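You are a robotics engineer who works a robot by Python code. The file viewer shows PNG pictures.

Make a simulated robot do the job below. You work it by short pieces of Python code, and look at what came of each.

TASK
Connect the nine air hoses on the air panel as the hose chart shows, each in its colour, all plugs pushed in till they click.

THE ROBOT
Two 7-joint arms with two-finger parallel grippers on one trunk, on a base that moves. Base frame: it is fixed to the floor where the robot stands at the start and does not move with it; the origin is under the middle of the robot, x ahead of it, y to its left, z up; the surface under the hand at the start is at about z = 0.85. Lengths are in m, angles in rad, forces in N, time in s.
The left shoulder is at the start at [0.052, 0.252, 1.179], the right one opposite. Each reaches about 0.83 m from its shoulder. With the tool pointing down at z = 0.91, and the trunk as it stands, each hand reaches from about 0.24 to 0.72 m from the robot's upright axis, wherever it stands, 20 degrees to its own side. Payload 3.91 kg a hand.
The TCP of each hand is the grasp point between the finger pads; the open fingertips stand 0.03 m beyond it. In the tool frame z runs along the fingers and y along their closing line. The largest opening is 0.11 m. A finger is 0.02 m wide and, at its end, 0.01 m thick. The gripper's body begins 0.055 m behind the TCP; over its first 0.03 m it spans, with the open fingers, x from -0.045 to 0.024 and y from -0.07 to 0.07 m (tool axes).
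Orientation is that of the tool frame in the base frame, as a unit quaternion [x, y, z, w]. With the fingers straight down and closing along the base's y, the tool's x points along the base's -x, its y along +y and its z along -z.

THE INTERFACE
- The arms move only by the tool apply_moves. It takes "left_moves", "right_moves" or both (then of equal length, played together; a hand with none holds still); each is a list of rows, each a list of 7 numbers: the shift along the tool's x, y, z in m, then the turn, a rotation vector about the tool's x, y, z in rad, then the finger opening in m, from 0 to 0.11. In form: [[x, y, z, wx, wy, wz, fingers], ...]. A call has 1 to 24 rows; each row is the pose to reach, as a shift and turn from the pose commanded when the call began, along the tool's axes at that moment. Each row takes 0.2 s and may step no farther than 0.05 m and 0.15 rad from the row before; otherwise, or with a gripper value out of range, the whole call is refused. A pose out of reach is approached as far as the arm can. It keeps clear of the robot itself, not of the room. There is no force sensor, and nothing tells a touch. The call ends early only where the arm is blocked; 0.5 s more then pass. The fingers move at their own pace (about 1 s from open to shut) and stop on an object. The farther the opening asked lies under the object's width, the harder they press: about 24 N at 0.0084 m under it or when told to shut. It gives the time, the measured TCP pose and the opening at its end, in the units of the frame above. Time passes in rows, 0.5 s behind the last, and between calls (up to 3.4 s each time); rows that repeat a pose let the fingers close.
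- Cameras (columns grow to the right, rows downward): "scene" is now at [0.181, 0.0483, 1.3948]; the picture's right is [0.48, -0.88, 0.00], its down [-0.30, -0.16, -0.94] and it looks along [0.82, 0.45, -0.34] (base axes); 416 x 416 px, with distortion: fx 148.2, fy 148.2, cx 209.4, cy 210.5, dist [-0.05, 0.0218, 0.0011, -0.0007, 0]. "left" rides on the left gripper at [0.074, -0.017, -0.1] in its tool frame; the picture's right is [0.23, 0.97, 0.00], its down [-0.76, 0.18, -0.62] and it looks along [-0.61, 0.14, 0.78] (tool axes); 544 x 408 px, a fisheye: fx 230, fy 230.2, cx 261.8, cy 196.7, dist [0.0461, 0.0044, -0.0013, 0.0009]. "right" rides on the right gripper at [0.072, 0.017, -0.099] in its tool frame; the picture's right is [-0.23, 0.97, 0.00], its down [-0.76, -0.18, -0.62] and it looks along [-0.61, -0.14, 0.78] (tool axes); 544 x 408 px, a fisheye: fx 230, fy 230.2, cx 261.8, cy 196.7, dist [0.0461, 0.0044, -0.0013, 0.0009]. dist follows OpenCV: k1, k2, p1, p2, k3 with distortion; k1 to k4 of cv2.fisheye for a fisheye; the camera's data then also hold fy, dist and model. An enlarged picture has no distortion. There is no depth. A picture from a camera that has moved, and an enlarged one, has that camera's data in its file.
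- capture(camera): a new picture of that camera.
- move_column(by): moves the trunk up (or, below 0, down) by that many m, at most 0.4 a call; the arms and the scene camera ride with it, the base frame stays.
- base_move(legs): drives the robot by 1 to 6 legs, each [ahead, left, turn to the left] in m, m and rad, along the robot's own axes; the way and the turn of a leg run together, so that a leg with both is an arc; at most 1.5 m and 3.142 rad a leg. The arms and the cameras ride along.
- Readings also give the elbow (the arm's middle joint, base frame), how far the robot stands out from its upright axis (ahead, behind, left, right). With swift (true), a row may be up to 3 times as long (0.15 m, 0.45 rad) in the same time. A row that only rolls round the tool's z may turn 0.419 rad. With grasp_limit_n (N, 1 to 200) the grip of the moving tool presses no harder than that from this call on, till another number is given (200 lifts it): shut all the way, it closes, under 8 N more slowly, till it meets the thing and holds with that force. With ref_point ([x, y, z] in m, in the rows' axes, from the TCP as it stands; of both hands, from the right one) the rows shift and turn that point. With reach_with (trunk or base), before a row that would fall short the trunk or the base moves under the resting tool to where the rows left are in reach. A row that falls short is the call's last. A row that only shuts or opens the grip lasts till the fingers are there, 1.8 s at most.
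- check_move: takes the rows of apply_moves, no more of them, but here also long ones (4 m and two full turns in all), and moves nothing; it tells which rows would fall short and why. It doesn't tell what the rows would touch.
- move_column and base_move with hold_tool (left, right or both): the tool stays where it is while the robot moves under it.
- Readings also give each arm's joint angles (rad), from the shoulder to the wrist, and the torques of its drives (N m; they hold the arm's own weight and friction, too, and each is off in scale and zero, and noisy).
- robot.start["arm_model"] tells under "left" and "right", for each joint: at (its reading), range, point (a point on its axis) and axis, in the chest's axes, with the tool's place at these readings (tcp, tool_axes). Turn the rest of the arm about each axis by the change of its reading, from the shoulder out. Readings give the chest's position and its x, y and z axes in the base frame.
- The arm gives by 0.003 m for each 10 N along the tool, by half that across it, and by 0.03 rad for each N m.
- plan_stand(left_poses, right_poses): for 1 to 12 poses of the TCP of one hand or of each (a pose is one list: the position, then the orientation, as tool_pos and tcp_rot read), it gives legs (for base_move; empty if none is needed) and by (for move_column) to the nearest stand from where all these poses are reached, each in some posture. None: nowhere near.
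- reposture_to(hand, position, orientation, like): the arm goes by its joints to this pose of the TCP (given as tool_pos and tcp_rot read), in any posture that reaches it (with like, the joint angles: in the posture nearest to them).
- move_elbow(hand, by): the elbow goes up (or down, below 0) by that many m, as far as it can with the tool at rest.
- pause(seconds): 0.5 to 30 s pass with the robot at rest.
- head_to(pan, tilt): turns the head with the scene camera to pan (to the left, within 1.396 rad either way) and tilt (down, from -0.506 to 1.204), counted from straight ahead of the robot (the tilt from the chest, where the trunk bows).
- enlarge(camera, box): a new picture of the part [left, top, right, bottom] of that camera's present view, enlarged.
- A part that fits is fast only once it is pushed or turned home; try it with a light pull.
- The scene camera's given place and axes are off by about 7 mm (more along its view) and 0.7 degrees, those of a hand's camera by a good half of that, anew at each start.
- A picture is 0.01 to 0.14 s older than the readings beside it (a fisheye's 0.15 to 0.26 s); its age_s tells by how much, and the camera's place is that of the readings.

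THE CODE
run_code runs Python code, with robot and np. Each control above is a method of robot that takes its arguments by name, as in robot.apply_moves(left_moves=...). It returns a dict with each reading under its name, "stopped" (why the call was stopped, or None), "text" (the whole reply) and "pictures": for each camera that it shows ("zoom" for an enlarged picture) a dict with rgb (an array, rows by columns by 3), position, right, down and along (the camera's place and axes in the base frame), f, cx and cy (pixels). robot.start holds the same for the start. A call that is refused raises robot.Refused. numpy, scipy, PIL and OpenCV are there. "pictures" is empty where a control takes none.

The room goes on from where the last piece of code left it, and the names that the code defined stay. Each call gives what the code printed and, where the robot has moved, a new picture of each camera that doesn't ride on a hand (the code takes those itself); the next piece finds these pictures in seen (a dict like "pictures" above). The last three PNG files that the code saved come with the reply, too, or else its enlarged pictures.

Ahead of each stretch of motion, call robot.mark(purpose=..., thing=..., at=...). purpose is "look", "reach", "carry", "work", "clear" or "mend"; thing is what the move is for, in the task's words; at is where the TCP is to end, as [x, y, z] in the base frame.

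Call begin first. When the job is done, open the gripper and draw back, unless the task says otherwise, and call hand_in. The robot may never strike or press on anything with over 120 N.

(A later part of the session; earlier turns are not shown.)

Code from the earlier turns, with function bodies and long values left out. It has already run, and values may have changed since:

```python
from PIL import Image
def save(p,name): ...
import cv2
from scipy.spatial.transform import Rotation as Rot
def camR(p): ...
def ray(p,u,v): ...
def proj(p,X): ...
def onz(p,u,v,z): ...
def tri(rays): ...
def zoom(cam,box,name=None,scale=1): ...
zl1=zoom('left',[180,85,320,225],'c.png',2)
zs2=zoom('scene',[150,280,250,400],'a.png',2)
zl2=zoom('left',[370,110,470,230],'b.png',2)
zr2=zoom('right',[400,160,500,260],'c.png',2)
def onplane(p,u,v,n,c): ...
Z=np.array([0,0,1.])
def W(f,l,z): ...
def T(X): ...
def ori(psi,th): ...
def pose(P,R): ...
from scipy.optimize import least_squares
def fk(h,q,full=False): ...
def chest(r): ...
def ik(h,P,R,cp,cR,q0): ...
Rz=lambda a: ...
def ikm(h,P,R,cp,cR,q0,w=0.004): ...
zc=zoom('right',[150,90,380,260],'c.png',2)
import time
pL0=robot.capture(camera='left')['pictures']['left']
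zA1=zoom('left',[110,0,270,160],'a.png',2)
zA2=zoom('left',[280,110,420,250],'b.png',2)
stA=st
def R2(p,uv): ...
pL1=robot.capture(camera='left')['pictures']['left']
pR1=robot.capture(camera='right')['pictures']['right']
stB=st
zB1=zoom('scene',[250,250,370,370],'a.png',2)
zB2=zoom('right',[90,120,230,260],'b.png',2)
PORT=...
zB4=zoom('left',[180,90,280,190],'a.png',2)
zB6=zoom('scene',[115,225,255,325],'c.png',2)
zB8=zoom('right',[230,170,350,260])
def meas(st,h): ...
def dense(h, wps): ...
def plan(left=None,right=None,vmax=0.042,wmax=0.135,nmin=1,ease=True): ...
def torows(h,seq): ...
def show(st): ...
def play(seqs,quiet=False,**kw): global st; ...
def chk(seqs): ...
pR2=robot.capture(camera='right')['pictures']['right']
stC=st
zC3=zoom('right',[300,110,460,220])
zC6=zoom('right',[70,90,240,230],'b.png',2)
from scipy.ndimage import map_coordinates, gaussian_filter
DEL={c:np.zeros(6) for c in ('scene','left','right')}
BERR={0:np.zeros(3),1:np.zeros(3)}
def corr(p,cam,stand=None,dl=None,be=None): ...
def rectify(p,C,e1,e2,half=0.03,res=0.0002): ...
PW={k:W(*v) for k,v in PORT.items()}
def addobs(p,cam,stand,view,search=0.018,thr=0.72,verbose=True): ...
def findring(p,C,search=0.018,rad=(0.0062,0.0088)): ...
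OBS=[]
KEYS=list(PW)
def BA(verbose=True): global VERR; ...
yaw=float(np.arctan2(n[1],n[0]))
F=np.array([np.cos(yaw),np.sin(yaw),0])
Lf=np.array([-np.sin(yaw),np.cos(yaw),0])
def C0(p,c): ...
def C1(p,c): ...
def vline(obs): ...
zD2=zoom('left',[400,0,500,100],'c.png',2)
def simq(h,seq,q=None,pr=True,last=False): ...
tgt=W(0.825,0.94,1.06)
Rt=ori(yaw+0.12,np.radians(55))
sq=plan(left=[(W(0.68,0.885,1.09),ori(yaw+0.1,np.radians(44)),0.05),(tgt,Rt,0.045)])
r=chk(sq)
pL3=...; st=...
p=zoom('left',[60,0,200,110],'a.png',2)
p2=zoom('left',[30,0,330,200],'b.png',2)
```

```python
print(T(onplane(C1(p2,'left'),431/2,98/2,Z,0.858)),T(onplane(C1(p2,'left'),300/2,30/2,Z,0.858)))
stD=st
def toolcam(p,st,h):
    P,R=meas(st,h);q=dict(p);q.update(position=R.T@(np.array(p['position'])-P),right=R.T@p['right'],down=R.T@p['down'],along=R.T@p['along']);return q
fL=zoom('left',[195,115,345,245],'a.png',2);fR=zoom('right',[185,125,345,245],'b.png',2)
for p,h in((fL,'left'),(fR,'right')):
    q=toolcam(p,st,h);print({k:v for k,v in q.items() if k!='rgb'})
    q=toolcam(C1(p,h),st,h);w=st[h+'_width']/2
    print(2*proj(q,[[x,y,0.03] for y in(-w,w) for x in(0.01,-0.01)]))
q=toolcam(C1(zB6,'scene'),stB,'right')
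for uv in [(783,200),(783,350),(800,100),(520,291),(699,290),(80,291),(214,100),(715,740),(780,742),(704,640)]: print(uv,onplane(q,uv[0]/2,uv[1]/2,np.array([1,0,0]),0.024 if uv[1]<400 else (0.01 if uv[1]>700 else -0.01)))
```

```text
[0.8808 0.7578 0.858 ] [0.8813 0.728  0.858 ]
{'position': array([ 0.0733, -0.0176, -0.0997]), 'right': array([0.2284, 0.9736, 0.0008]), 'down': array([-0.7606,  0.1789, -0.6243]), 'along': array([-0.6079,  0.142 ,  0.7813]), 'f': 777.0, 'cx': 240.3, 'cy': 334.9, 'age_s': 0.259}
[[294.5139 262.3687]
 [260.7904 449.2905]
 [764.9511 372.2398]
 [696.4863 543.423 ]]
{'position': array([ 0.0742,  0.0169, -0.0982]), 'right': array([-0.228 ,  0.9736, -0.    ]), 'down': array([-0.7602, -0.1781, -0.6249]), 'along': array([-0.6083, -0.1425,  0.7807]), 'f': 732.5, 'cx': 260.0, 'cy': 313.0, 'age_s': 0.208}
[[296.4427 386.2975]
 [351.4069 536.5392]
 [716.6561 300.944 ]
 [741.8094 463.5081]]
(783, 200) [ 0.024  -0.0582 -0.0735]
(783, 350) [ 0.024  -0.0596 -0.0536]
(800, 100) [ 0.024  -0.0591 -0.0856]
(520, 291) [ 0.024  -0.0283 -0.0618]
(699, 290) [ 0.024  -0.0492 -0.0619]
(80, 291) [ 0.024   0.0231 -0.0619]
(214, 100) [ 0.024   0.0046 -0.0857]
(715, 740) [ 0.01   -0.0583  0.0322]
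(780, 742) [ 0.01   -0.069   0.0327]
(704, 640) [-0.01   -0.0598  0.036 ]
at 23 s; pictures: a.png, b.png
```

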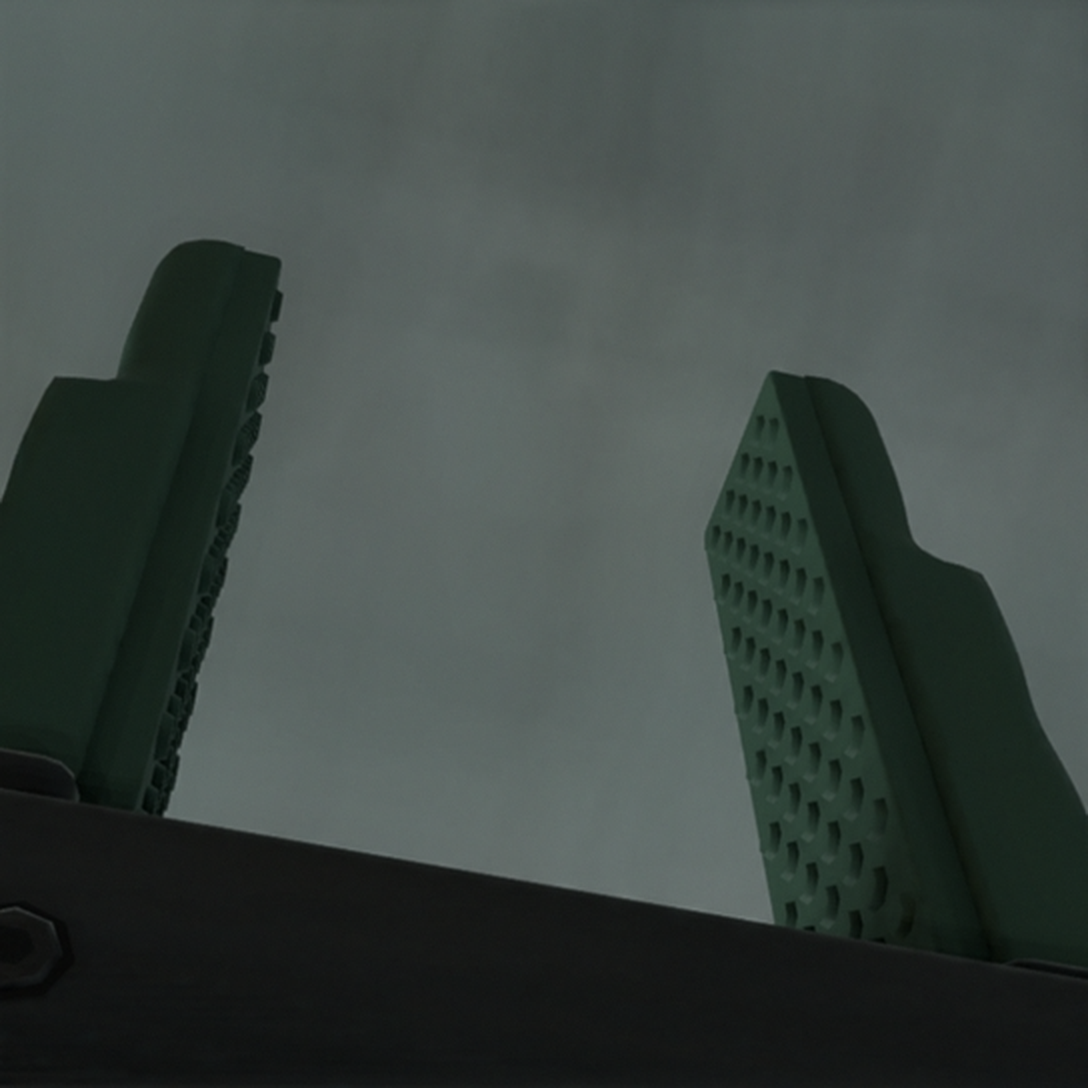

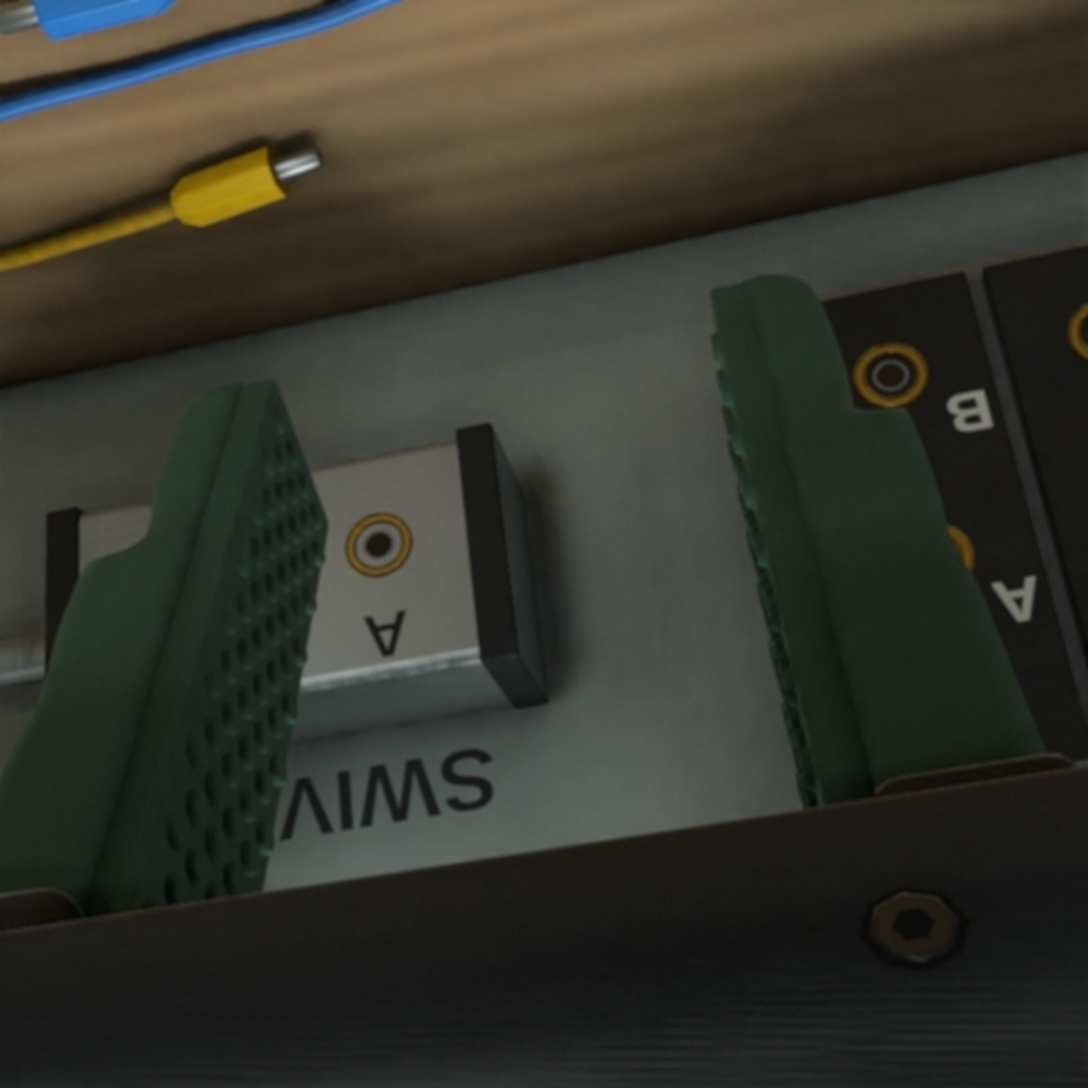

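```python
for i in range(3):
    r=robot.capture(camera='right');p=r['pictures']['right'];print(p['position'],p['along'],p['age_s'])
print([k for k in r]);print(r['text'])
print(st['right_tool_pos'],st['right_tcp_rot'],st['left_tool_pos'],st['left_tcp_rot'])
for nm,p,s,h in [('A',zA2,stA,'left'),('B',zB4,stB,'left'),('D',fL,stD,'left'),('0',zl1,robot.start,'left'),('0',zr2,robot.start,'right'),('B',zB8,stB,'right'),('C',zC3,stC,'right'),('D',fR,stD,'right')]:
    q=toolcam(p,s,h);print(nm,h,q['position'],q['along'],q['right'])
```

```text
[0.352  0.3375 1.1082] [ 0.9266 -0.0462 -0.3731] 0.208
[0.352  0.3375 1.1082] [ 0.9266 -0.0462 -0.3731] 0.208
[0.352  0.3375 1.1082] [ 0.9266 -0.0462 -0.3731] 0.208
['stopped', 'text', 'taken', 'pictures']
taken
[0.4665, 0.3325, 1.0601] [-0.05, 0.965, 0.014, 0.258] [0.7068, 1.0295, 1.0599] [-0.103, 0.881, 0.055, 0.458]
A left [ 0.0735 -0.0183 -0.1001] [-0.6058  0.1422  0.7828] [ 0.2263  0.974  -0.0018]
B left [ 0.0742 -0.0183 -0.1018] [-0.6085  0.143   0.7805] [ 0.2264  0.9741 -0.0021]
D left [ 0.0733 -0.0176 -0.0997] [-0.6079  0.142   0.7813] [0.2284 0.9736 0.0008]
0 left [ 0.0742 -0.018  -0.0999] [-0.6067  0.1411  0.7823] [0.2273 0.9738 0.0007]
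0 right [ 0.0725  0.0165 -0.0998] [-0.6085 -0.1398  0.7811] [-0.2259  0.9742 -0.0016]
B right [ 0.0747  0.0156 -0.0972] [-0.6076 -0.1409  0.7816] [-0.2266  0.974  -0.0005]
C right [ 0.0741  0.0169 -0.0984] [-0.607  -0.1429  0.7818] [-0.2271  0.9738  0.0016]
D right [ 0.0742  0.0169 -0.0982] [-0.6083 -0.1425  0.7807] [-0.228   0.9736 -0.    ]
at 23 s; pictures: none, as the robot has not moved
```

```python
for nm,p in [('pL0',pL0),('zA2',zA2),('pL1',pL1),('zB4',zB4),('zD2',zD2),('pL3',pL3),('fL',fL),('pR1',pR1),('zB8',zB8),('pR2',pR2),('zC3',zC3),('fR',fR)]:
    print(nm,p['position'],p['right'],p['along'])
r=robot.check_move(right_moves=[[0,0,0.001,0,0,0,0.045]]);print(r['text'])
print({k:v for k,v in seen['scene'].items() if k!='rgb'})
```

```text
pL0 [0.3472 0.2918 1.18  ] [-0.1971  0.974  -0.1113] [ 0.9154  0.1422 -0.3765]
zA2 [0.3472 0.2918 1.18  ] [-0.1971  0.974  -0.1113] [ 0.9154  0.1422 -0.3765]
pL1 [0.3324 0.7627 1.18  ] [-0.2904  0.9502 -0.1136] [ 0.8981  0.2296 -0.375 ]
zB4 [0.3324 0.7627 1.18  ] [-0.2904  0.9502 -0.1136] [ 0.8981  0.2296 -0.375 ]
zD2 [0.3324 0.7627 1.18  ] [-0.2904  0.9502 -0.1136] [ 0.8981  0.2296 -0.375 ]
pL3 [0.5905 0.9837 1.0571] [-0.3529  0.9172 -0.1849] [0.9288 0.3673 0.0494]
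fL [0.5905 0.9837 1.0571] [-0.3529  0.9172 -0.1849] [0.9288 0.3673 0.0494]
pR1 [0.2337 0.5102 1.3783] [0.1302 0.9915 0.0005] [ 0.6185 -0.0808 -0.7816]
zB8 [0.2337 0.5102 1.3783] [0.1302 0.9915 0.0005] [ 0.6185 -0.0808 -0.7816]
pR2 [0.352  0.3372 1.1081] [0.0949 0.9887 0.1153] [ 0.9267 -0.0455 -0.3731]
zC3 [0.352  0.3372 1.1081] [0.0949 0.9887 0.1153] [ 0.9267 -0.0455 -0.3731]
fR [0.352  0.3375 1.1082] [0.0956 0.9887 0.115 ] [ 0.9266 -0.0462 -0.3731]
every row is in reach
{'position': array([0.2054, 0.4556, 1.3897]), 'right': array([ 0.0979, -0.9952, -0.0001]), 'down': array([-0.4326, -0.0425, -0.9006]), 'along': array([ 0.8962,  0.0882, -0.4347]), 'f': 148.2, 'cx': 209.4, 'cy': 210.5, 'fy': 148.2, 'dist': array([-0.05  ,  0.0218,  0.0011, -0.0007,  0.    ]), 'model': 'radial', 'age_s': 0.037}
at 23 s; pictures: scene
```

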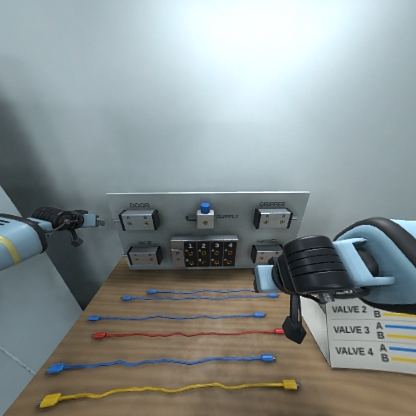

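```python
BZ={}
ims=[]
for h,pts in (('left',[(122,220),(194,237),(363,261),(410,266)]),('right',[(127,262),(171,260),(322,243),(385,232)])):
    for i,(u,v) in enumerate(pts):
        p=zoom(h,[u-20,v-20,u+20,v+20]);BZ[h,i]=p
        a=p['rgb'].astype(float);a=np.clip((a-a.min())/(np.percentile(a,90)-a.min()+1)*200,0,255).astype(np.uint8)
        ims.append(cv2.resize(a,(272,272),interpolation=cv2.INTER_AREA))
Image.fromarray(np.vstack([np.hstack(ims[:4]),np.hstack(ims[4:])])).save('a.png')
```

```text
at 23 s; pictures: a.png
```

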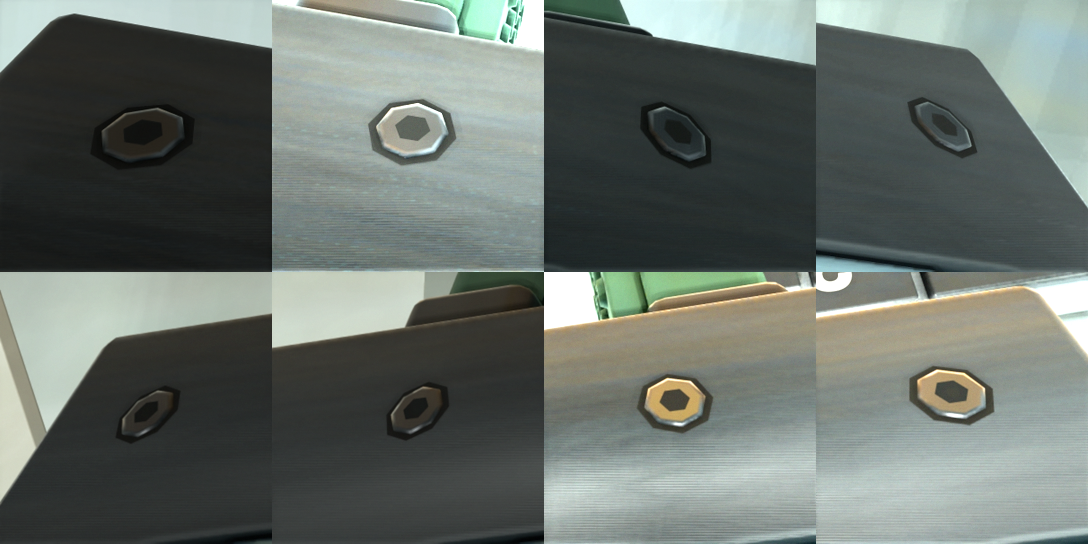

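```python
def nomM(h):
    s=-1 if h=='left' else 1
    al=np.array([-0.6075,-s*0.1416,0.7816]);al/=np.linalg.norm(al);ri=np.array([-s*0.227,0.9739,0]);ri-=al*(ri@al);ri/=np.linalg.norm(ri)
    return np.array([0.0738,s*0.0172,-0.0994]),np.array([ri,np.cross(al,ri),al]).T
MN={h:nomM(h) for h in('left','right')}
def orth(R): u,s,v=np.linalg.svd(R);return u@v
def tcpcam(p,h):
    R=orth(camR(p))@MN[h][1].T;return np.array(p['position'])-R@MN[h][0],R
def intool(p,h,dl=None):
    q={k:v for k,v in p.items()};t,R=MN[h];q.update(position=t,right=R[:,0],down=R[:,1],along=R[:,2]);return corr(q,h,None,DEL[h] if dl is None else dl,np.zeros(3))
FO=[('left',fL,.0449,-1,1,(280,258)),('left',fL,.0449,1,1,(773,371)),('left',fL,.0449,1,-1,(705,538)),
('right',fR,.0448,-1,1,(274,380)),('right',fR,.0448,-1,-1,(328,522)),('right',fR,.0448,1,1,(711,291)),
('left',zA2,.1099,1,1,(443,467)),('left',zA2,.1099,1,-1,(365,612)),('left',zA1,.1099,-1,1,(655,937)),('left',zB4,.1099,-1,1,(76,440)),
('right',zB2,.11,-1,1,(780,420)),('right',zB2,.11,-1,-1,(848,548)),('right',zc,.11,1,1,(860,396))]
BO={('left',0):(143,132),('left',1):(413-272,127),('left',2):(677-544,132),('left',3):(944-816,126),('right',0):(147,412-272),('right',1):(417-272,408-272),('right',2):(674-544,400-272),('right',3):(951-816,392-272)}
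def perp(q,uv,X):
    o,d=ray(q,*uv);e=np.cross(X-o,d);a=np.cross(d,camR(q)[:,1]);a/=np.linalg.norm(a);return np.array([e@a,e@np.cross(d,a)])
GP0=np.array([0.0007,0.0098,0.0298,0.0245,-0.062,0.0257,0.0466]);GPS=np.array([.0006,.0004,.0004,.002,.004,.003,.003]);GP=GP0.copy()
Pr_,Rr_=tcpcam(zB8,'right')
def gripres(D,G,V):
    r=[(G-GP0)/GPS]
    for h,p,w,sy,sx,uv in FO: r.append(perp(intool(p,h,D[h]),(uv[0]/2,uv[1]/2),np.array([sx*G[1],sy*(w/2+G[0]),G[2]]))/0.0003)
    ys=[-G[6],-G[5],G[5],G[6]]
    for (h,i),uv in BO.items(): r.append(perp(intool(BZ[h,i],h,D[h]),(uv[0]*2,uv[1]*2),np.array([G[3],ys[i],G[4]]))/0.0001)
    q=corr(zB6,'scene',None,D['scene']+V['sB'],np.zeros(3))
    for i,uv in ((0,(699,290)),(1,(520,291)),(2,(80,291))): r.append(perp(q,(uv[0]/2,uv[1]/2),Pr_+Rr_@np.array([G[3],ys[i],G[4]]))/0.0005)
    return np.concatenate(r)
VS=np.array([.0003,.0003,.0003,.001,.001,.001])
def BA(verbose=True):
    global VERR,GP
    cams=['scene','left','right'];views=sorted({o['view'] for o in OBS});stands=[s for s in BERR if s!=1]
    def unpack(x):
        P={k:x[3*i:3*i+3] for i,k in enumerate(KEYS)};n=3*len(KEYS)
        D={c:x[n+6*i:n+6*i+6] for i,c in enumerate(cams)};n+=18
        G=x[n:n+7];n+=7
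        B={s:x[n+3*i:n+3*i+3] for i,s in enumerate(stands)};B[1]=np.zeros(3);n+=3*len(stands)
        V={v:x[n+6*i:n+6*i+6] for i,v in enumerate(views)}
        return P,D,B,V,G
    groups={}
    for o in OBS: groups.setdefault((o['view'],o['cam'],o['stand'],o['p']['f'],o['p']['cx'],o['p']['cy']),[]).append(o)
    def res(x,det=False):
        P,D,B,V,G=unpack(x);r=[];dd=[]
        for key,os_ in groups.items():
            o=os_[0];q=corr(o['p'],o['cam'],None,D[o['cam']]+V[o['view']],B[o['stand']])
            X=np.array([P[o['k']] for o in os_]);e=np.atleast_2d(proj(q,X))-np.array([o['uv'] for o in os_])
            dep=(X-q['position'])@q['along'];dist=np.linalg.norm(X-q['position'],axis=1)
            em=e*(dep/q['f'])[:,None]
            sig=np.maximum(0.0001,0.0004*dist)*(dist/dep)
            r.append((em/sig[:,None]).ravel());dd.append((o['view'],round(float(np.abs(em).max()*1000),2)))
        for c in cams: r.append(D[c]/(np.array([.005,.005,.008,.01,.01,.01]) if c=='scene' else np.array([.003,.003,.006,.008,.008,.008])))
        for s in stands: r.append(B[s]/np.array([.01,.01,.01]))
        for v in views: r.append(V[v]/VS)
        for k in KEYS: r.append((P[k]-W(*PORT[k]))/0.05)
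        r.append(np.array([(P[k]-P['2A'])@F for k in KEYS])/0.0004)
        g=gripres(D,G,V);r.append(g)
        return (dd,g) if det else np.concatenate(r)
    x0=np.concatenate([PW[k] for k in KEYS]+[DEL[c] for c in cams]+[GP]+[BERR[s] for s in stands]+[np.zeros(6)]*len(views))
    s=least_squares(res,x0,x_scale=0.001,loss='soft_l1',f_scale=2,max_nfev=25)
    P,D,B,V,G=unpack(s.x);PW.update(P);DEL.update(D);BERR.update(B);VERR=V;GP=G
    cov=np.linalg.inv(s.jac.T@s.jac);sd=np.sqrt(np.diag(cov));Ps,Ds,_,_,_=unpack(sd)
    if verbose:
        print('cost',s.cost,len(OBS))
        for k in KEYS: print(k,T(PW[k]),(Ps[k]*1000).round(1))
        for c in cams: print(c,(DEL[c]*1000).round(1),(Ds[c]*1000).round(1))
        dd,g=res(s.x,True);print(BERR,'G',G);print(dd);print(g.round(1))
        print({v:(V[v]*1000).round(1).tolist() for v in V})
addobs(fR,'right',1,'rD',search=0.01,thr=0.85)
t0=time.time();BA();print(time.time()-t0)
```

```text
right rD 4B 0.98(-0.3,-0.7) sA 0.99(-0.6,-0.8)
cost 28.63202687128726 105
vA [0.7098 0.7209 0.9518] [0.9 0.5 0.8]
vB [0.7098 0.6608 0.9518] [0.8 0.4 0.7]
P [0.7096 0.5496 0.951 ] [0.8 0.4 0.7]
1A [0.7097 0.4977 0.9829] [0.8 0.4 0.7]
1B [0.7097 0.4977 0.9329] [0.9 0.4 0.7]
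2A [0.7097 0.4458 0.9828] [0.8 0.3 0.6]
2B [0.7098 0.4459 0.9328] [0.9 0.4 0.7]
3A [0.7097 0.3939 0.9828] [0.8 0.3 0.6]
3B [0.7098 0.3939 0.9328] [0.9 0.4 0.7]
4A [0.7097 0.3419 0.9827] [0.9 0.4 0.6]
4B [0.7098 0.3419 0.9327] [0.9 0.4 0.7]
dA [0.7095 0.7078 1.122 ] [0.8 0.7 0.7]
dB [0.7096 0.6478 1.1219] [0.8 0.6 0.7]
sup [0.7094 0.4378 1.123 ] [0.8 0.3 0.6]
sA [0.7095 0.2081 0.9518] [0.9 0.5 0.7]
sB [0.7096 0.1481 0.9517] [0.9 0.6 0.8]
gA [0.7097 0.2175 1.1214] [0.9 0.5 0.7]
gB [0.7097 0.1575 1.1214] [1.  0.6 0.7]
scene [-3.7  3.3 -5.6  5.3  2.1  2.2] [0.4 0.7 0.7 1.5 1.  1.1]
left [ -1.5   4.6  -2.    2.8  -3.5 -14.6] [0.2 0.4 0.7 1.8 1.3 1. ]
right [  0.9   1.1 -11.1  -4.    3.6  -6.7] [0.2 0.4 0.7 1.7 1.  0.9]
{0: array([-0.0015,  0.001 ,  0.0005]), 1: array([0., 0., 0.])} G [ 0.0012  0.0096  0.0297  0.0237 -0.0646  0.0254  0.0463]
[('s0', 0.19), ('s0', 0.17), ('r0', 0.26), ('lA', 0.12), ('lA', 0.16), ('lA', 0.09), ('lB', 0.05), ('lB', 0.21), ('sB', 0.11), ('sB', 0.26), ('rB', 0.28), ('rB', 0.1), ('sC', 0.17), ('sC', 0.11), ('rC', 0.11), ('rC', 0.12), ('rD', 0.05)]
[ 0.8 -0.4 -0.2 -0.4 -0.7 -0.1 -0.1 -0.2 -0.  -0.4 -0.4  0.4  0.3  0.2 -0.4 -0.9 -0.3  0.2  0.  -0.8  0.3 -0.1 -0.3 -0.2 -0.2  0.3 -0.3  0.6  0.5
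  0.2  0.4  0.3 -1.   1.1 -0.2 -0.1  0.2 -0.5  0.3 -0.3 -0.1  0.1  0.3 -0.1  0.  -0.2  0.1  0.  -0.  -0.3 -0.2 -0.1 -0.5 -0.2  0.1]
{'lA': [0.3, -0.1, 0.0, 0.8, 0.3, -2.4], 'lB': [-0.1, -0.0, 0.2, -0.2, -0.2, 0.7], 'r0': [-0.1, -0.1, 0.1, 0.6, -1.5, -0.4], 'rB': [0.1, 0.2, -0.0, -1.2, 0.5, -0.2], 'rC': [-0.1, -0.2, -0.4, 1.0, 0.0, 0.5], 'rD': [0.2, 0.2, -0.0, -0.9, 0.7, 0.1], 's0': [0.1, 0.0, 0.0, -0.1, 1.1, -0.3], 'sB': [-0.1, 0.1, 0.1, 0.1, -0.7, -0.2], 'sC': [-0.0, -0.1, -0.2, 0.0, -0.3, 0.6]}
23.156816720962524
at 23 s; pictures: none, as the robot has not moved
```

```python
FP=0.7097
def snap(cam):
    return robot.capture(camera=cam)['pictures'][cam]
def zat(cam,X,half=0.03,name=None,scale=1,base=None):
    b=base if base is not None else snap(cam)
    q=corr(b,cam);uv=proj(q,X);r=half/np.linalg.norm(X-q['position'])*q['f']
    H,Wd=b['rgb'].shape[:2]
    box=[max(0,uv[0]-r),max(0,uv[1]-r),min(Wd,uv[0]+r),min(H,uv[1]+r)]
    if box[2]-box[0]<8 or box[3]-box[1]<8: return None
    return zoom(cam,box,name,scale)
def tile(ims,name,n=3,size=360):
    ims=[cv2.resize(np.ascontiguousarray(np.clip(i,0,255).astype(np.uint8)),(size,size),interpolation=cv2.INTER_AREA if i.shape[0]>size else cv2.INTER_CUBIC) for i in ims]
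    while len(ims)%n: ims.append(np.zeros_like(ims[0]))
    Image.fromarray(np.vstack([np.hstack(ims[i:i+n]) for i in range(0,len(ims),n)])).save(name)
bR=snap('right')
g1=zat('right',W(0.485,0.214,0.861),0.035,'a.png',2,bR);g2=zat('right',W(0.535,0.265,0.861),0.035,'b.png',2,bR)
ims=[]
for p,c,s,X in [(g1,'right',1,W(0.485,0.214,0.861)),(g2,'right',1,W(0.535,0.265,0.861)),(zA1,'left',0,W(0.485,0.214,0.861)),(zD2,'left',1,W(0.425,0.83,0.861))]:
    im,g=rectify(corr(p,c,s),X,-Lf,-F,half=0.04,res=0.0001);ims.append(im)
tile(ims,'c.png',2,540)
```

```text
at 23 s; pictures: a.png, b.png, c.png
```

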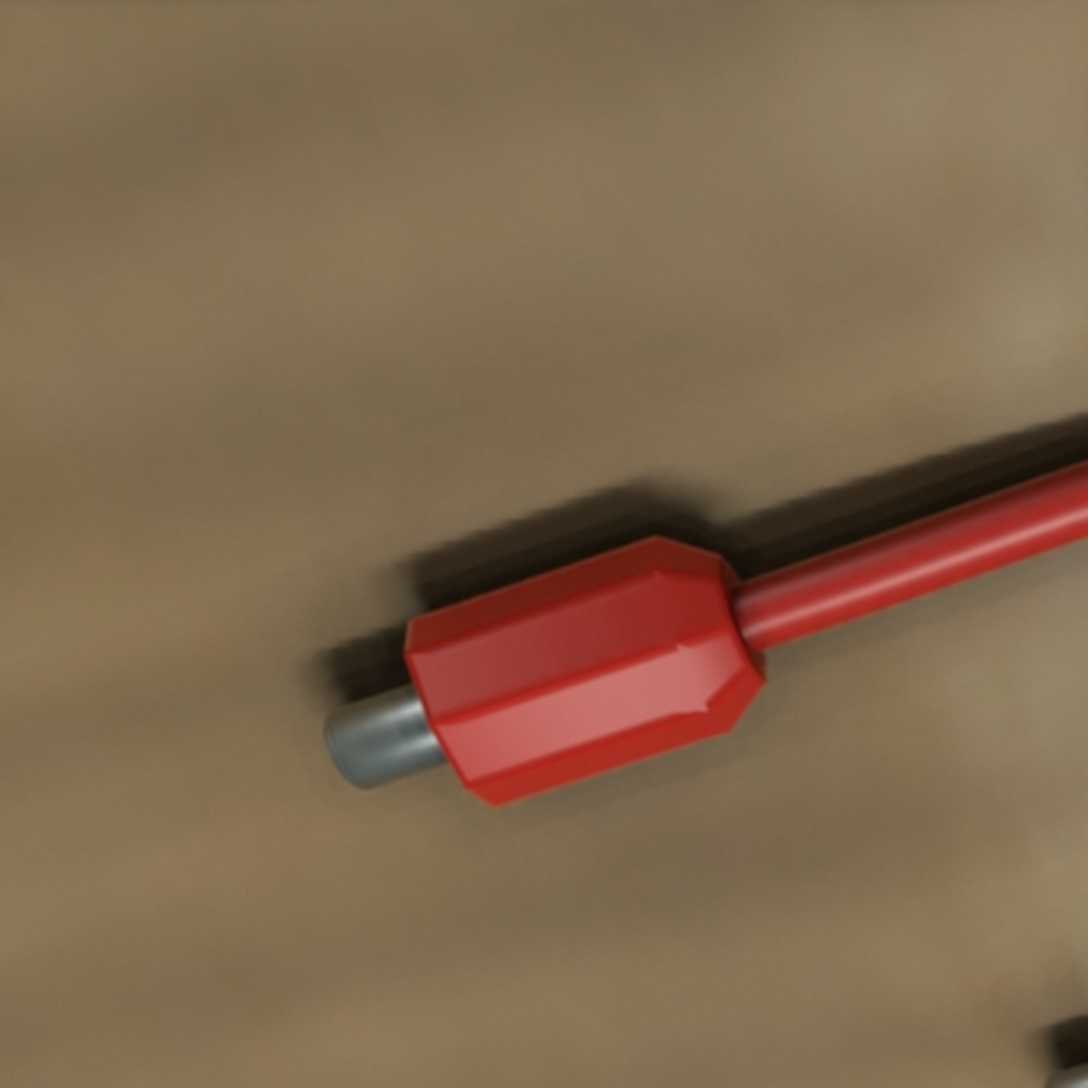

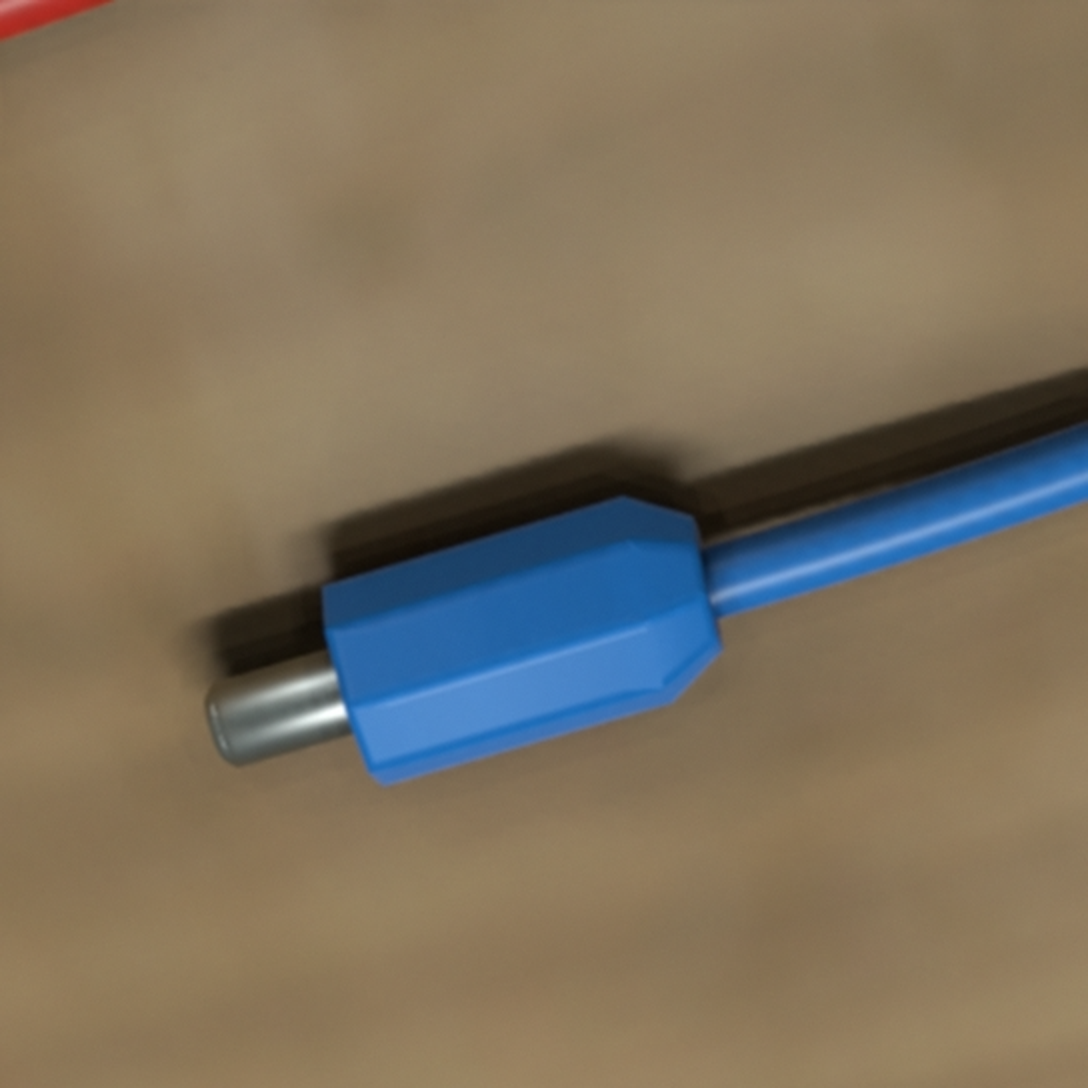

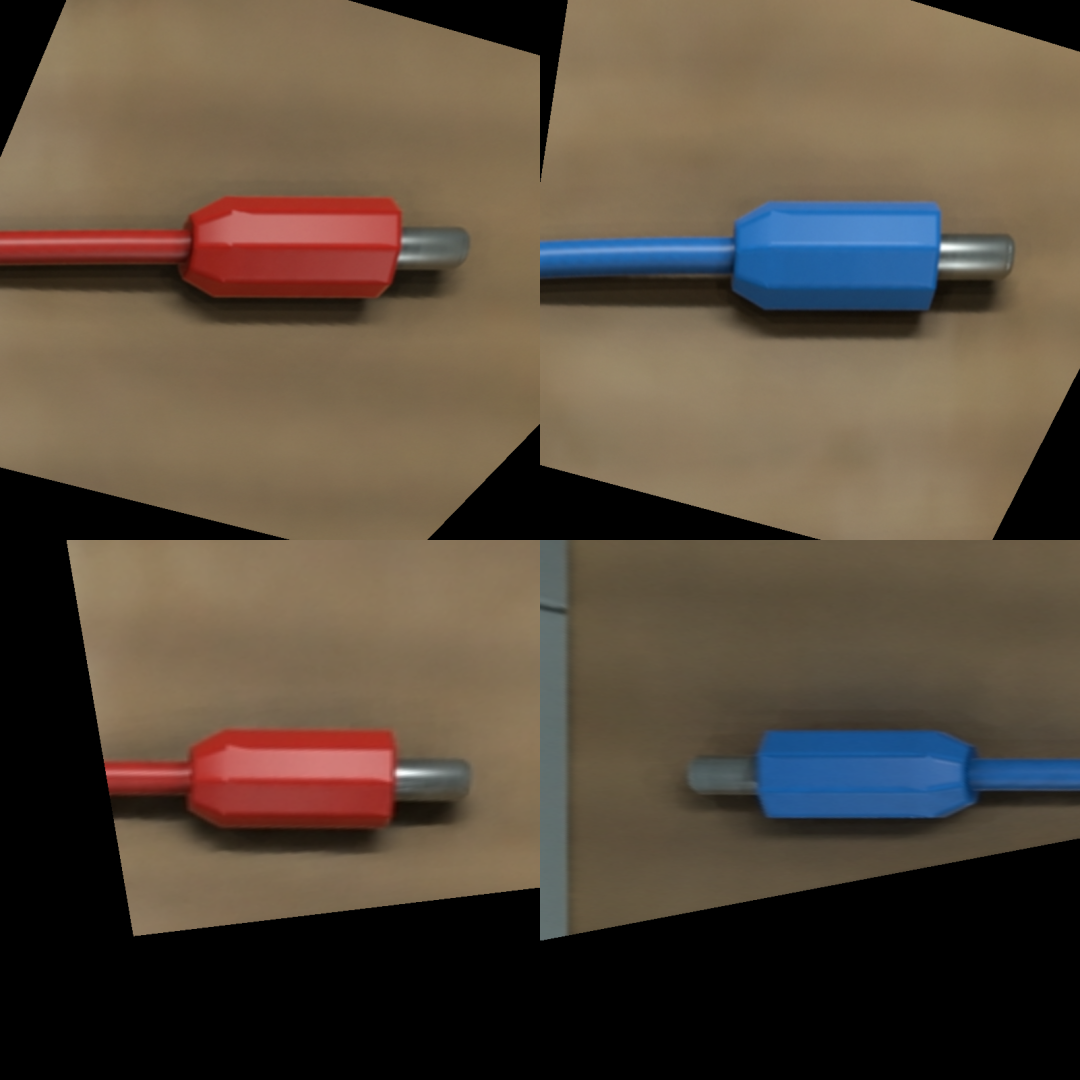

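```python
from scipy.spatial import ConvexHull
DIM=np.array([0.0065,0.0245,0.030,0.0043]);STEM=0.011
ANG=np.radians(22.5+45*np.arange(8));KK=1/np.cos(np.radians(22.5))
def plugverts(D=None):
    a,l1,l2,b=DIM if D is None else D
    return np.vstack([np.c_[np.full(8,x),r*KK*np.cos(ANG),r*KK*np.sin(ANG)] for x,r in((0,a),(-l1,a),(-l2,b))])
def chroma(rgb,col):
    r,g,b=[rgb[...,i].astype(float) for i in range(3)]
    return {'b':b-0.6*r-0.4*g,'r':r-1.25*g,'y':0.5*r+0.5*g-1.7*b}[col]
def hitbox(o,X,lo,hi):
    d=X-o;t1=(lo-o)/np.where(d==0,1e-12,d);t2=(hi-o)/np.where(d==0,1e-12,d)
    tn=np.minimum(t1,t2).max(-1);tf=np.maximum(t1,t2).min(-1);return tn,tf
def edges(q,ch,P,R,rng,D=None,occ=None,step=4):
    V=plugverts(D);uv=proj(q,P+V@R.T);hv=ConvexHull(uv).vertices;cen=uv.mean(0);out=[]
    H,Wd=ch.shape;ts=np.arange(-rng,rng+0.01,0.5)
    for i,j in zip(hv,np.roll(hv,-1)):
        e=uv[j]-uv[i];l=np.linalg.norm(e)
        if l<5: continue
        n=np.array([e[1],-e[0]])/l;n*=np.sign(n@(uv[i]-cen));m=max(1,int(l/step))
        for s in (np.arange(m)+0.5)/m:
            if min(s,1-s)*l<2.0: continue
            X=P+R@(V[i]*(1-s)+V[j]*s);c=proj(q,X)
            if not(rng<c[0]<Wd-rng and rng<c[1]<H-rng): continue
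            if occ is not None and occ(X,q,c,n): continue
            pr=sum(map_coordinates(ch,[c[1]+ts*n[1]+k*e[1]/l,c[0]+ts*n[0]+k*e[0]/l],order=1) for k in(-1,0,1))/3
            gr=-np.gradient(gaussian_filter(pr,2));k=int(gr.argmax())
            if k<3 or k>len(ts)-4: continue
            ins=pr[max(0,k-8):k-2].mean();ou=pr[k+3:k+9].mean()
            if ins-ou<12 or ou>0.6*ins+4: continue
            d=gr[k-1]-2*gr[k]+gr[k+1];t=ts[k]+(0.25*(gr[k-1]-gr[k+1])/d if d<0 else 0)
            out.append((i,j,c+t*n))
    return out
def edres(q,E,P,R,D=None):
    if not E: return np.zeros(0)
    uv=proj(q,P+plugverts(D)@R.T);I=np.array([e[0] for e in E]);J=np.array([e[1] for e in E]);C=np.array([e[2] for e in E])
    d=uv[J]-uv[I];d/=np.linalg.norm(d,axis=1)[:,None];w=C-uv[I];return w[:,0]*d[:,1]-w[:,1]*d[:,0]
def draw(q,P,R,E=None,scale=1):
    im=cv2.resize(np.ascontiguousarray(q['rgb']),None,fx=scale,fy=scale,interpolation=cv2.INTER_CUBIC).copy()
    def L(a,b,c): cv2.line(im,tuple(np.round(((a+.5)*scale-.5)*16).astype(int)),tuple(np.round(((b+.5)*scale-.5)*16).astype(int)),c,1,cv2.LINE_AA,4)
    uv=proj(q,P+plugverts()@R.T);hv=ConvexHull(uv).vertices
    for i,j in zip(hv,np.roll(hv,-1)): L(uv[i],uv[j],(255,255,255))
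    a=np.linspace(0,2*np.pi,17);s=proj(q,P+np.c_[np.full(17,STEM),0.00275*np.cos(a),0.00275*np.sin(a)]@R.T)
    for i in range(16): L(s[i],s[i+1],(255,0,255))
    for e in E or []: cv2.circle(im,tuple(np.round((e[2]+.5)*scale-.5).astype(int)),1,(0,255,0),-1)
    return im
def fitplug(qs,col,mk,x0,sig=None,occ=None,rngs=(24,14,8,6),dims=False):
    chs=[chroma(q['rgb'],col) for q in qs];x=np.array(x0,float);x00=x.copy();n=len(x0)
    if dims: x=np.r_[x,DIM]
    for rng in rngs:
        P,R=mk(x[:n]);D=x[n:] if dims else None
        Es=[edges(q,ch,P,R,rng,D,occ) for q,ch in zip(qs,chs)]
        def res(y):
            P,R=mk(y[:n]);r=[edres(q,E,P,R,y[n:] if dims else None) for q,E in zip(qs,Es)]
            if sig is not None: r.append((y[:n]-x00)/sig)
            return np.concatenate(r)
        s=least_squares(res,x,x_scale=0.001,loss='cauchy',f_scale=max(1.0,rng/6));x=s.x
    sd=np.sqrt(np.diag(np.linalg.pinv(s.jac.T@s.jac)))
    return x,sd,Es,np.median(np.abs(s.fun))
def mktab(x): # f,l,z of front-face centre, yaw in table frame, pitch, roll
    return W(*x[:3]),Rot.from_euler('ZYX',[yaw+x[3],x[4] if len(x)>4 else 0,x[5] if len(x)>5 else 0]).as_matrix()
qs=[C1(g1,'right'),C0(zA1,'left')]
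x,sd,Es,m=fitplug(qs,'r',mktab,[0.4885,0.1955,0.861,-np.pi/2,0,0],sig=np.array([.01,.01,.01,.2,.1,.3]),dims=True);print(x,sd,m)
ims=[draw(q,*mktab(x[:6]),E) for q,E in zip(qs,Es)]
qs=[C1(g2,'right'),C0(zl1,'left')]
x2,sd,Es,m=fitplug(qs,'b',mktab,[0.537,0.246,0.861,-np.pi/2,0,0],sig=np.array([.01,.01,.01,.2,.1,.3]),dims=True,rngs=(12,8,6));print(x2,sd,m)
ims+=[draw(q,*mktab(x2[:6]),E) for q,E in zip(qs,Es)]
tile(ims,'a.png',2,544)
```

```text
[ 0.4941  0.1916  0.8474 -1.5814 -0.0114  0.016   0.0066  0.0258  0.0291  0.0052] [0.0004 0.0004 0.001  0.0097 0.0223 0.0413 0.     0.0003 0.0002 0.0002] 0.114163032002363
[ 0.5404  0.2457  0.8555 -1.582  -0.0126  0.0136  0.0065  0.0252  0.0298  0.0043] [0.0023 0.0007 0.0037 0.0117 0.0181 0.0813 0.0001 0.0004 0.0004 0.0001] 0.059886607416199666
at 23 s; pictures: a.png
```

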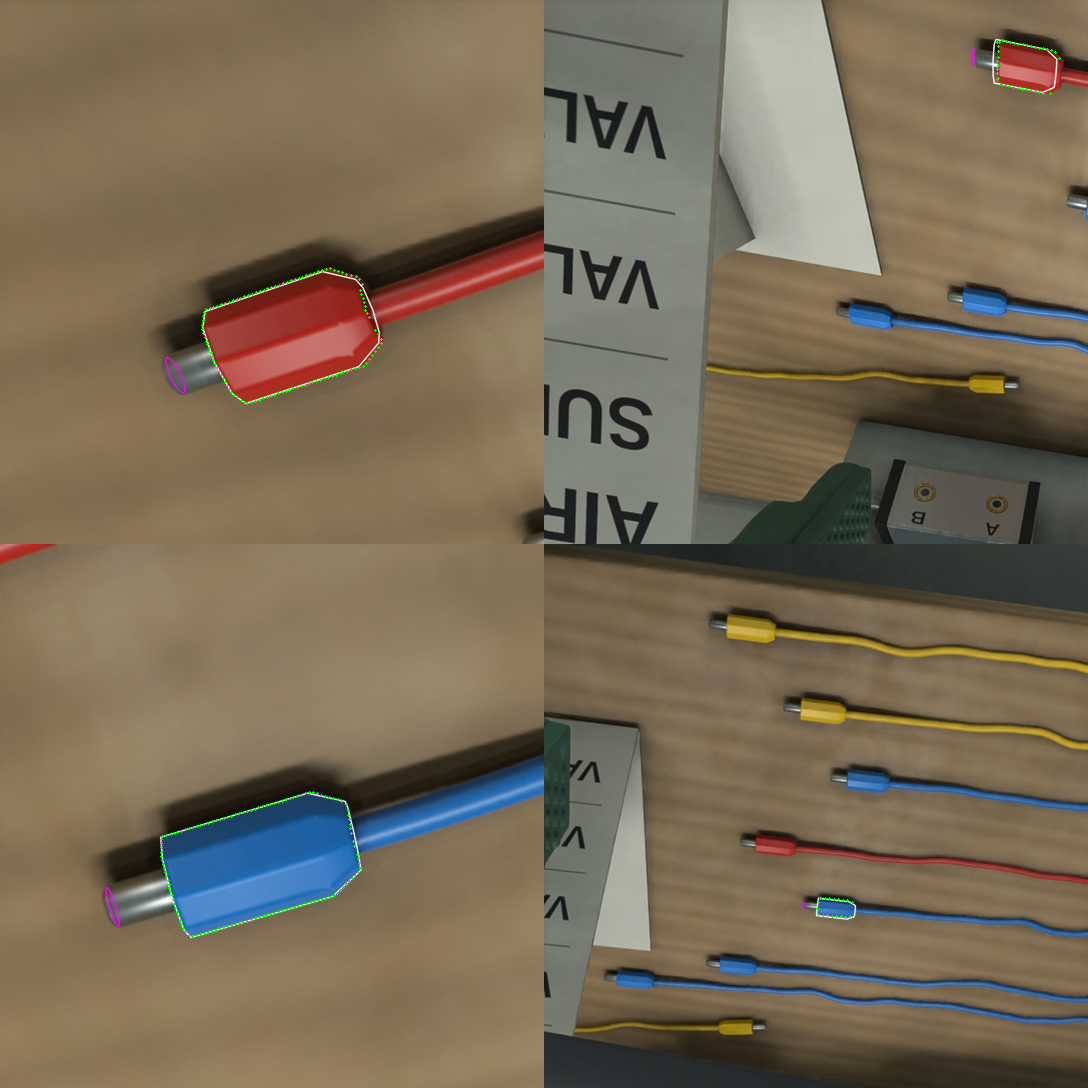

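```python
DIM=np.array([0.0065,0.025,0.030,0.0043])
def CV(p,c,s,v): return corr(p,c,s,DEL[c]+VERR.get(v,np.zeros(6)))
Vs=[CV(zl1,'left',0,'l0'),CV(zA1,'left',0,'lA'),CV(zB1,'scene',1,'sB'),CV(zC6,'right',1,'rC'),CV(zs2,'scene',0,'s0')]
ims=[]
for nm,col,x0,idx in [('B3r','b',[0.604,0.169,0.86,-1.58],[0,1,2,3,4]),('B4r','b',[0.631,0.082,0.86,-1.58],[0,1,2,3]),('Y3l','y',[0.670,0.199,0.86,1.78],[0,1,2,3])]:
    qs=[Vs[i] for i in idx]
    x,sd,Es,m=fitplug(qs,col,mktab,x0,rngs=(8,6,5));print(nm,x,sd,m,[len(e) for e in Es])
    for q,E in zip(qs,Es):
        im=draw(q,*mktab(x),E,4);c=((proj(q,mktab(x)[0])+.5)*4).astype(int);im=np.pad(im,((300,300),(300,300),(0,0)));ims.append(im[c[1]+50:c[1]+550,c[0]+50:c[0]+550])
tile(ims,'a.png',5,216)
```

```text
B3r [ 0.609   0.1693  0.8561 -1.5711] [0.0007 0.0004 0.0009 0.0139] 0.18081207679315484 [18, 24, 16, 26, 10]
B4r [ 0.6352  0.0824  0.8559 -1.5691] [0.0009 0.0007 0.001  0.0182] 0.2460421306214562 [17, 22, 13, 22]
Y3l [0.6778 0.1977 0.8548 1.7296] [0.0013 0.0007 0.0013 0.0274] 0.48797939360162396 [15, 18, 11, 20]
at 23 s; pictures: a.png
```

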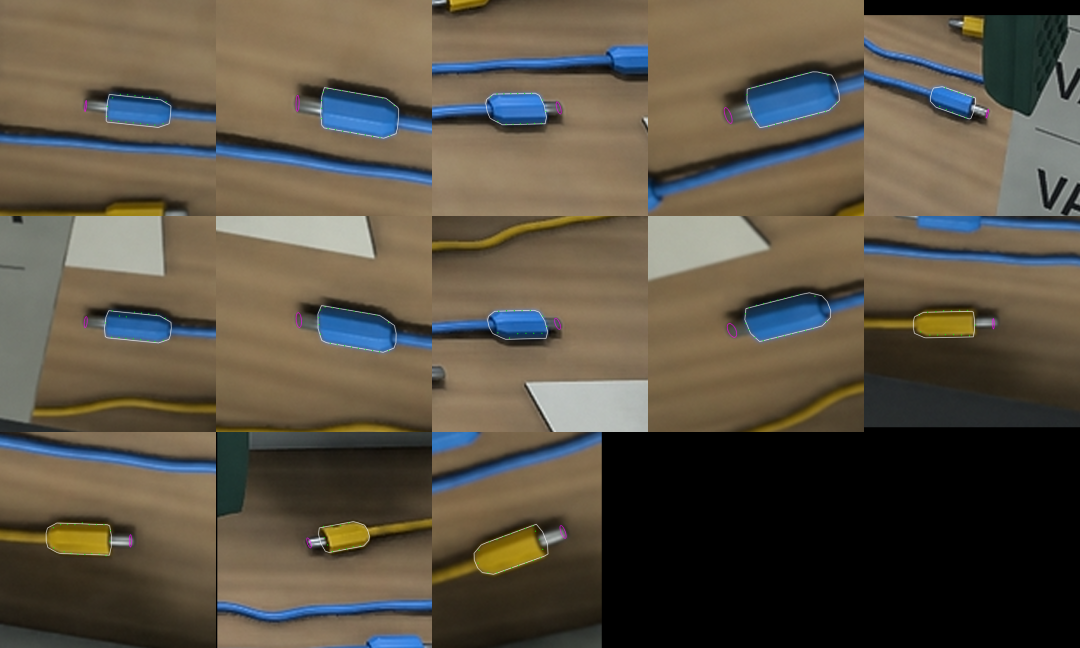

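```python
ZT=0.850;ZP=0.8565
def blob(q,col,guess,half=0.045):
    im,g=rectify(q,W(guess[0],guess[1],ZP),F,Lf,half=half,res=0.0004)  # cols along F, rows along L
    ch=gaussian_filter(chroma(im,col),1);thr=max(0.45*np.percentile(ch,99.5),8) if col!='y' else 0.5*(np.percentile(ch,99.5)+np.median(ch))
    m=(ch>thr).astype(np.uint8);mo=cv2.morphologyEx(m,cv2.MORPH_OPEN,cv2.getStructuringElement(cv2.MORPH_ELLIPSE,(25,25)))
    n,lab,stt,cen=cv2.connectedComponentsWithStats(mo)
    if n<2: return None
    c0=(len(g)-1)/2;i=1+np.argmin([np.hypot(*(cen[j]-c0)) for j in range(1,n)])
    yy,xx=np.nonzero(lab==i);pts=np.c_[g[xx],g[yy]];c=pts.mean(0);ax=np.linalg.svd(pts-c,full_matrices=False)[2][0]
    def val(s): 
        u=(c+s*ax+half)/0.0004;return map_coordinates(gaussian_filter(ch,2),[[u[1]],[u[0]]],order=1,mode='nearest')[0]
    if len(guess)>2: ax*=np.sign(ax@[np.cos(guess[2]),np.sin(guess[2])])
    elif val(0.023)>val(-0.023): ax=-ax
    f=c+ax*0.0145;return [guess[0]+f[0],guess[1]+f[1],np.arctan2(ax[1],ax[0])]
def mk2(x): return mktab([x[0],x[1],ZP,x[2]])
def locate(cam,col,guess,base=None,half=0.045,occ=None,p=None,stand=None):
    if p is None: p=zat(cam,W(guess[0],guess[1],ZP),half,base=base)
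    q=corr(p,cam,stand);x0=blob(q,col,guess)
    if x0 is None: return None,q['rgb']
    mm=q['f']*0.001/((W(x0[0],x0[1],ZP)-q['position'])@q['along'])
    x,sd,Es,m=fitplug([q],col,mk2,x0,rngs=(max(6,int(2.5*mm)),max(5,int(1.2*mm)),max(5,int(0.8*mm))),occ=occ)
    return x,draw(q,*mk2(x),Es[0])
HP=np.pi/2
GU={'B4':('b',(0.635,0.655),(0.635,0.097)),'B3':('b',(0.609,0.74),(0.609,0.184)),'B2':('b',(0.54,0.82),(0.54,0.262)),'R':('r',(0.488,0.77),(0.488,0.21)),'B1':('b',(0.428,0.83),(0.428,0.275)),'Y2':('y',(0.382,0.795),(0.382,0.24)),'Y1':('y',(0.337,0.745),(0.337,0.19))}
PL={};ims=[];bS=snap('scene')
for k,(col,a,b) in GU.items():
    x,im=locate('scene',col,list(a)+[HP],bS) if k!='Y1' else locate('left',col,list(a)+[HP],p=zl2,stand=0);PL[k,'left']=x;ims.append(im);print(k,'l',x)
for k,(col,a,b) in GU.items():
    x,im=locate('left',col,list(b)+[-HP],p=zl1,stand=0);PL[k,'right']=x;print(k,'r',x)
tile(ims,'a.png',4,270)
```

```text
B4 l [0.635  0.6622 1.5701]
B3 l [0.6092 0.7489 1.5677]
B2 l [0.5414 0.8254 1.5663]
R l [0.493  0.7744 1.562 ]
B1 l [0.4308 0.8369 1.5684]
Y2 l [0.3847 0.8009 1.5679]
Y1 l [0.3347 0.7507 1.5632]
B4 r [ 0.6343  0.0828 -1.5565]
B3 r [ 0.6078  0.1695 -1.5646]
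B2 r [ 0.5389  0.246  -1.5612]
R r [ 0.4895  0.1948 -1.5713]
B1 r [ 0.4295  0.2574 -1.5632]
Y2 r [ 0.3832  0.2221 -1.5635]
Y1 r [ 0.3341  0.1866 -1.8813]
at 23 s; pictures: a.png
```

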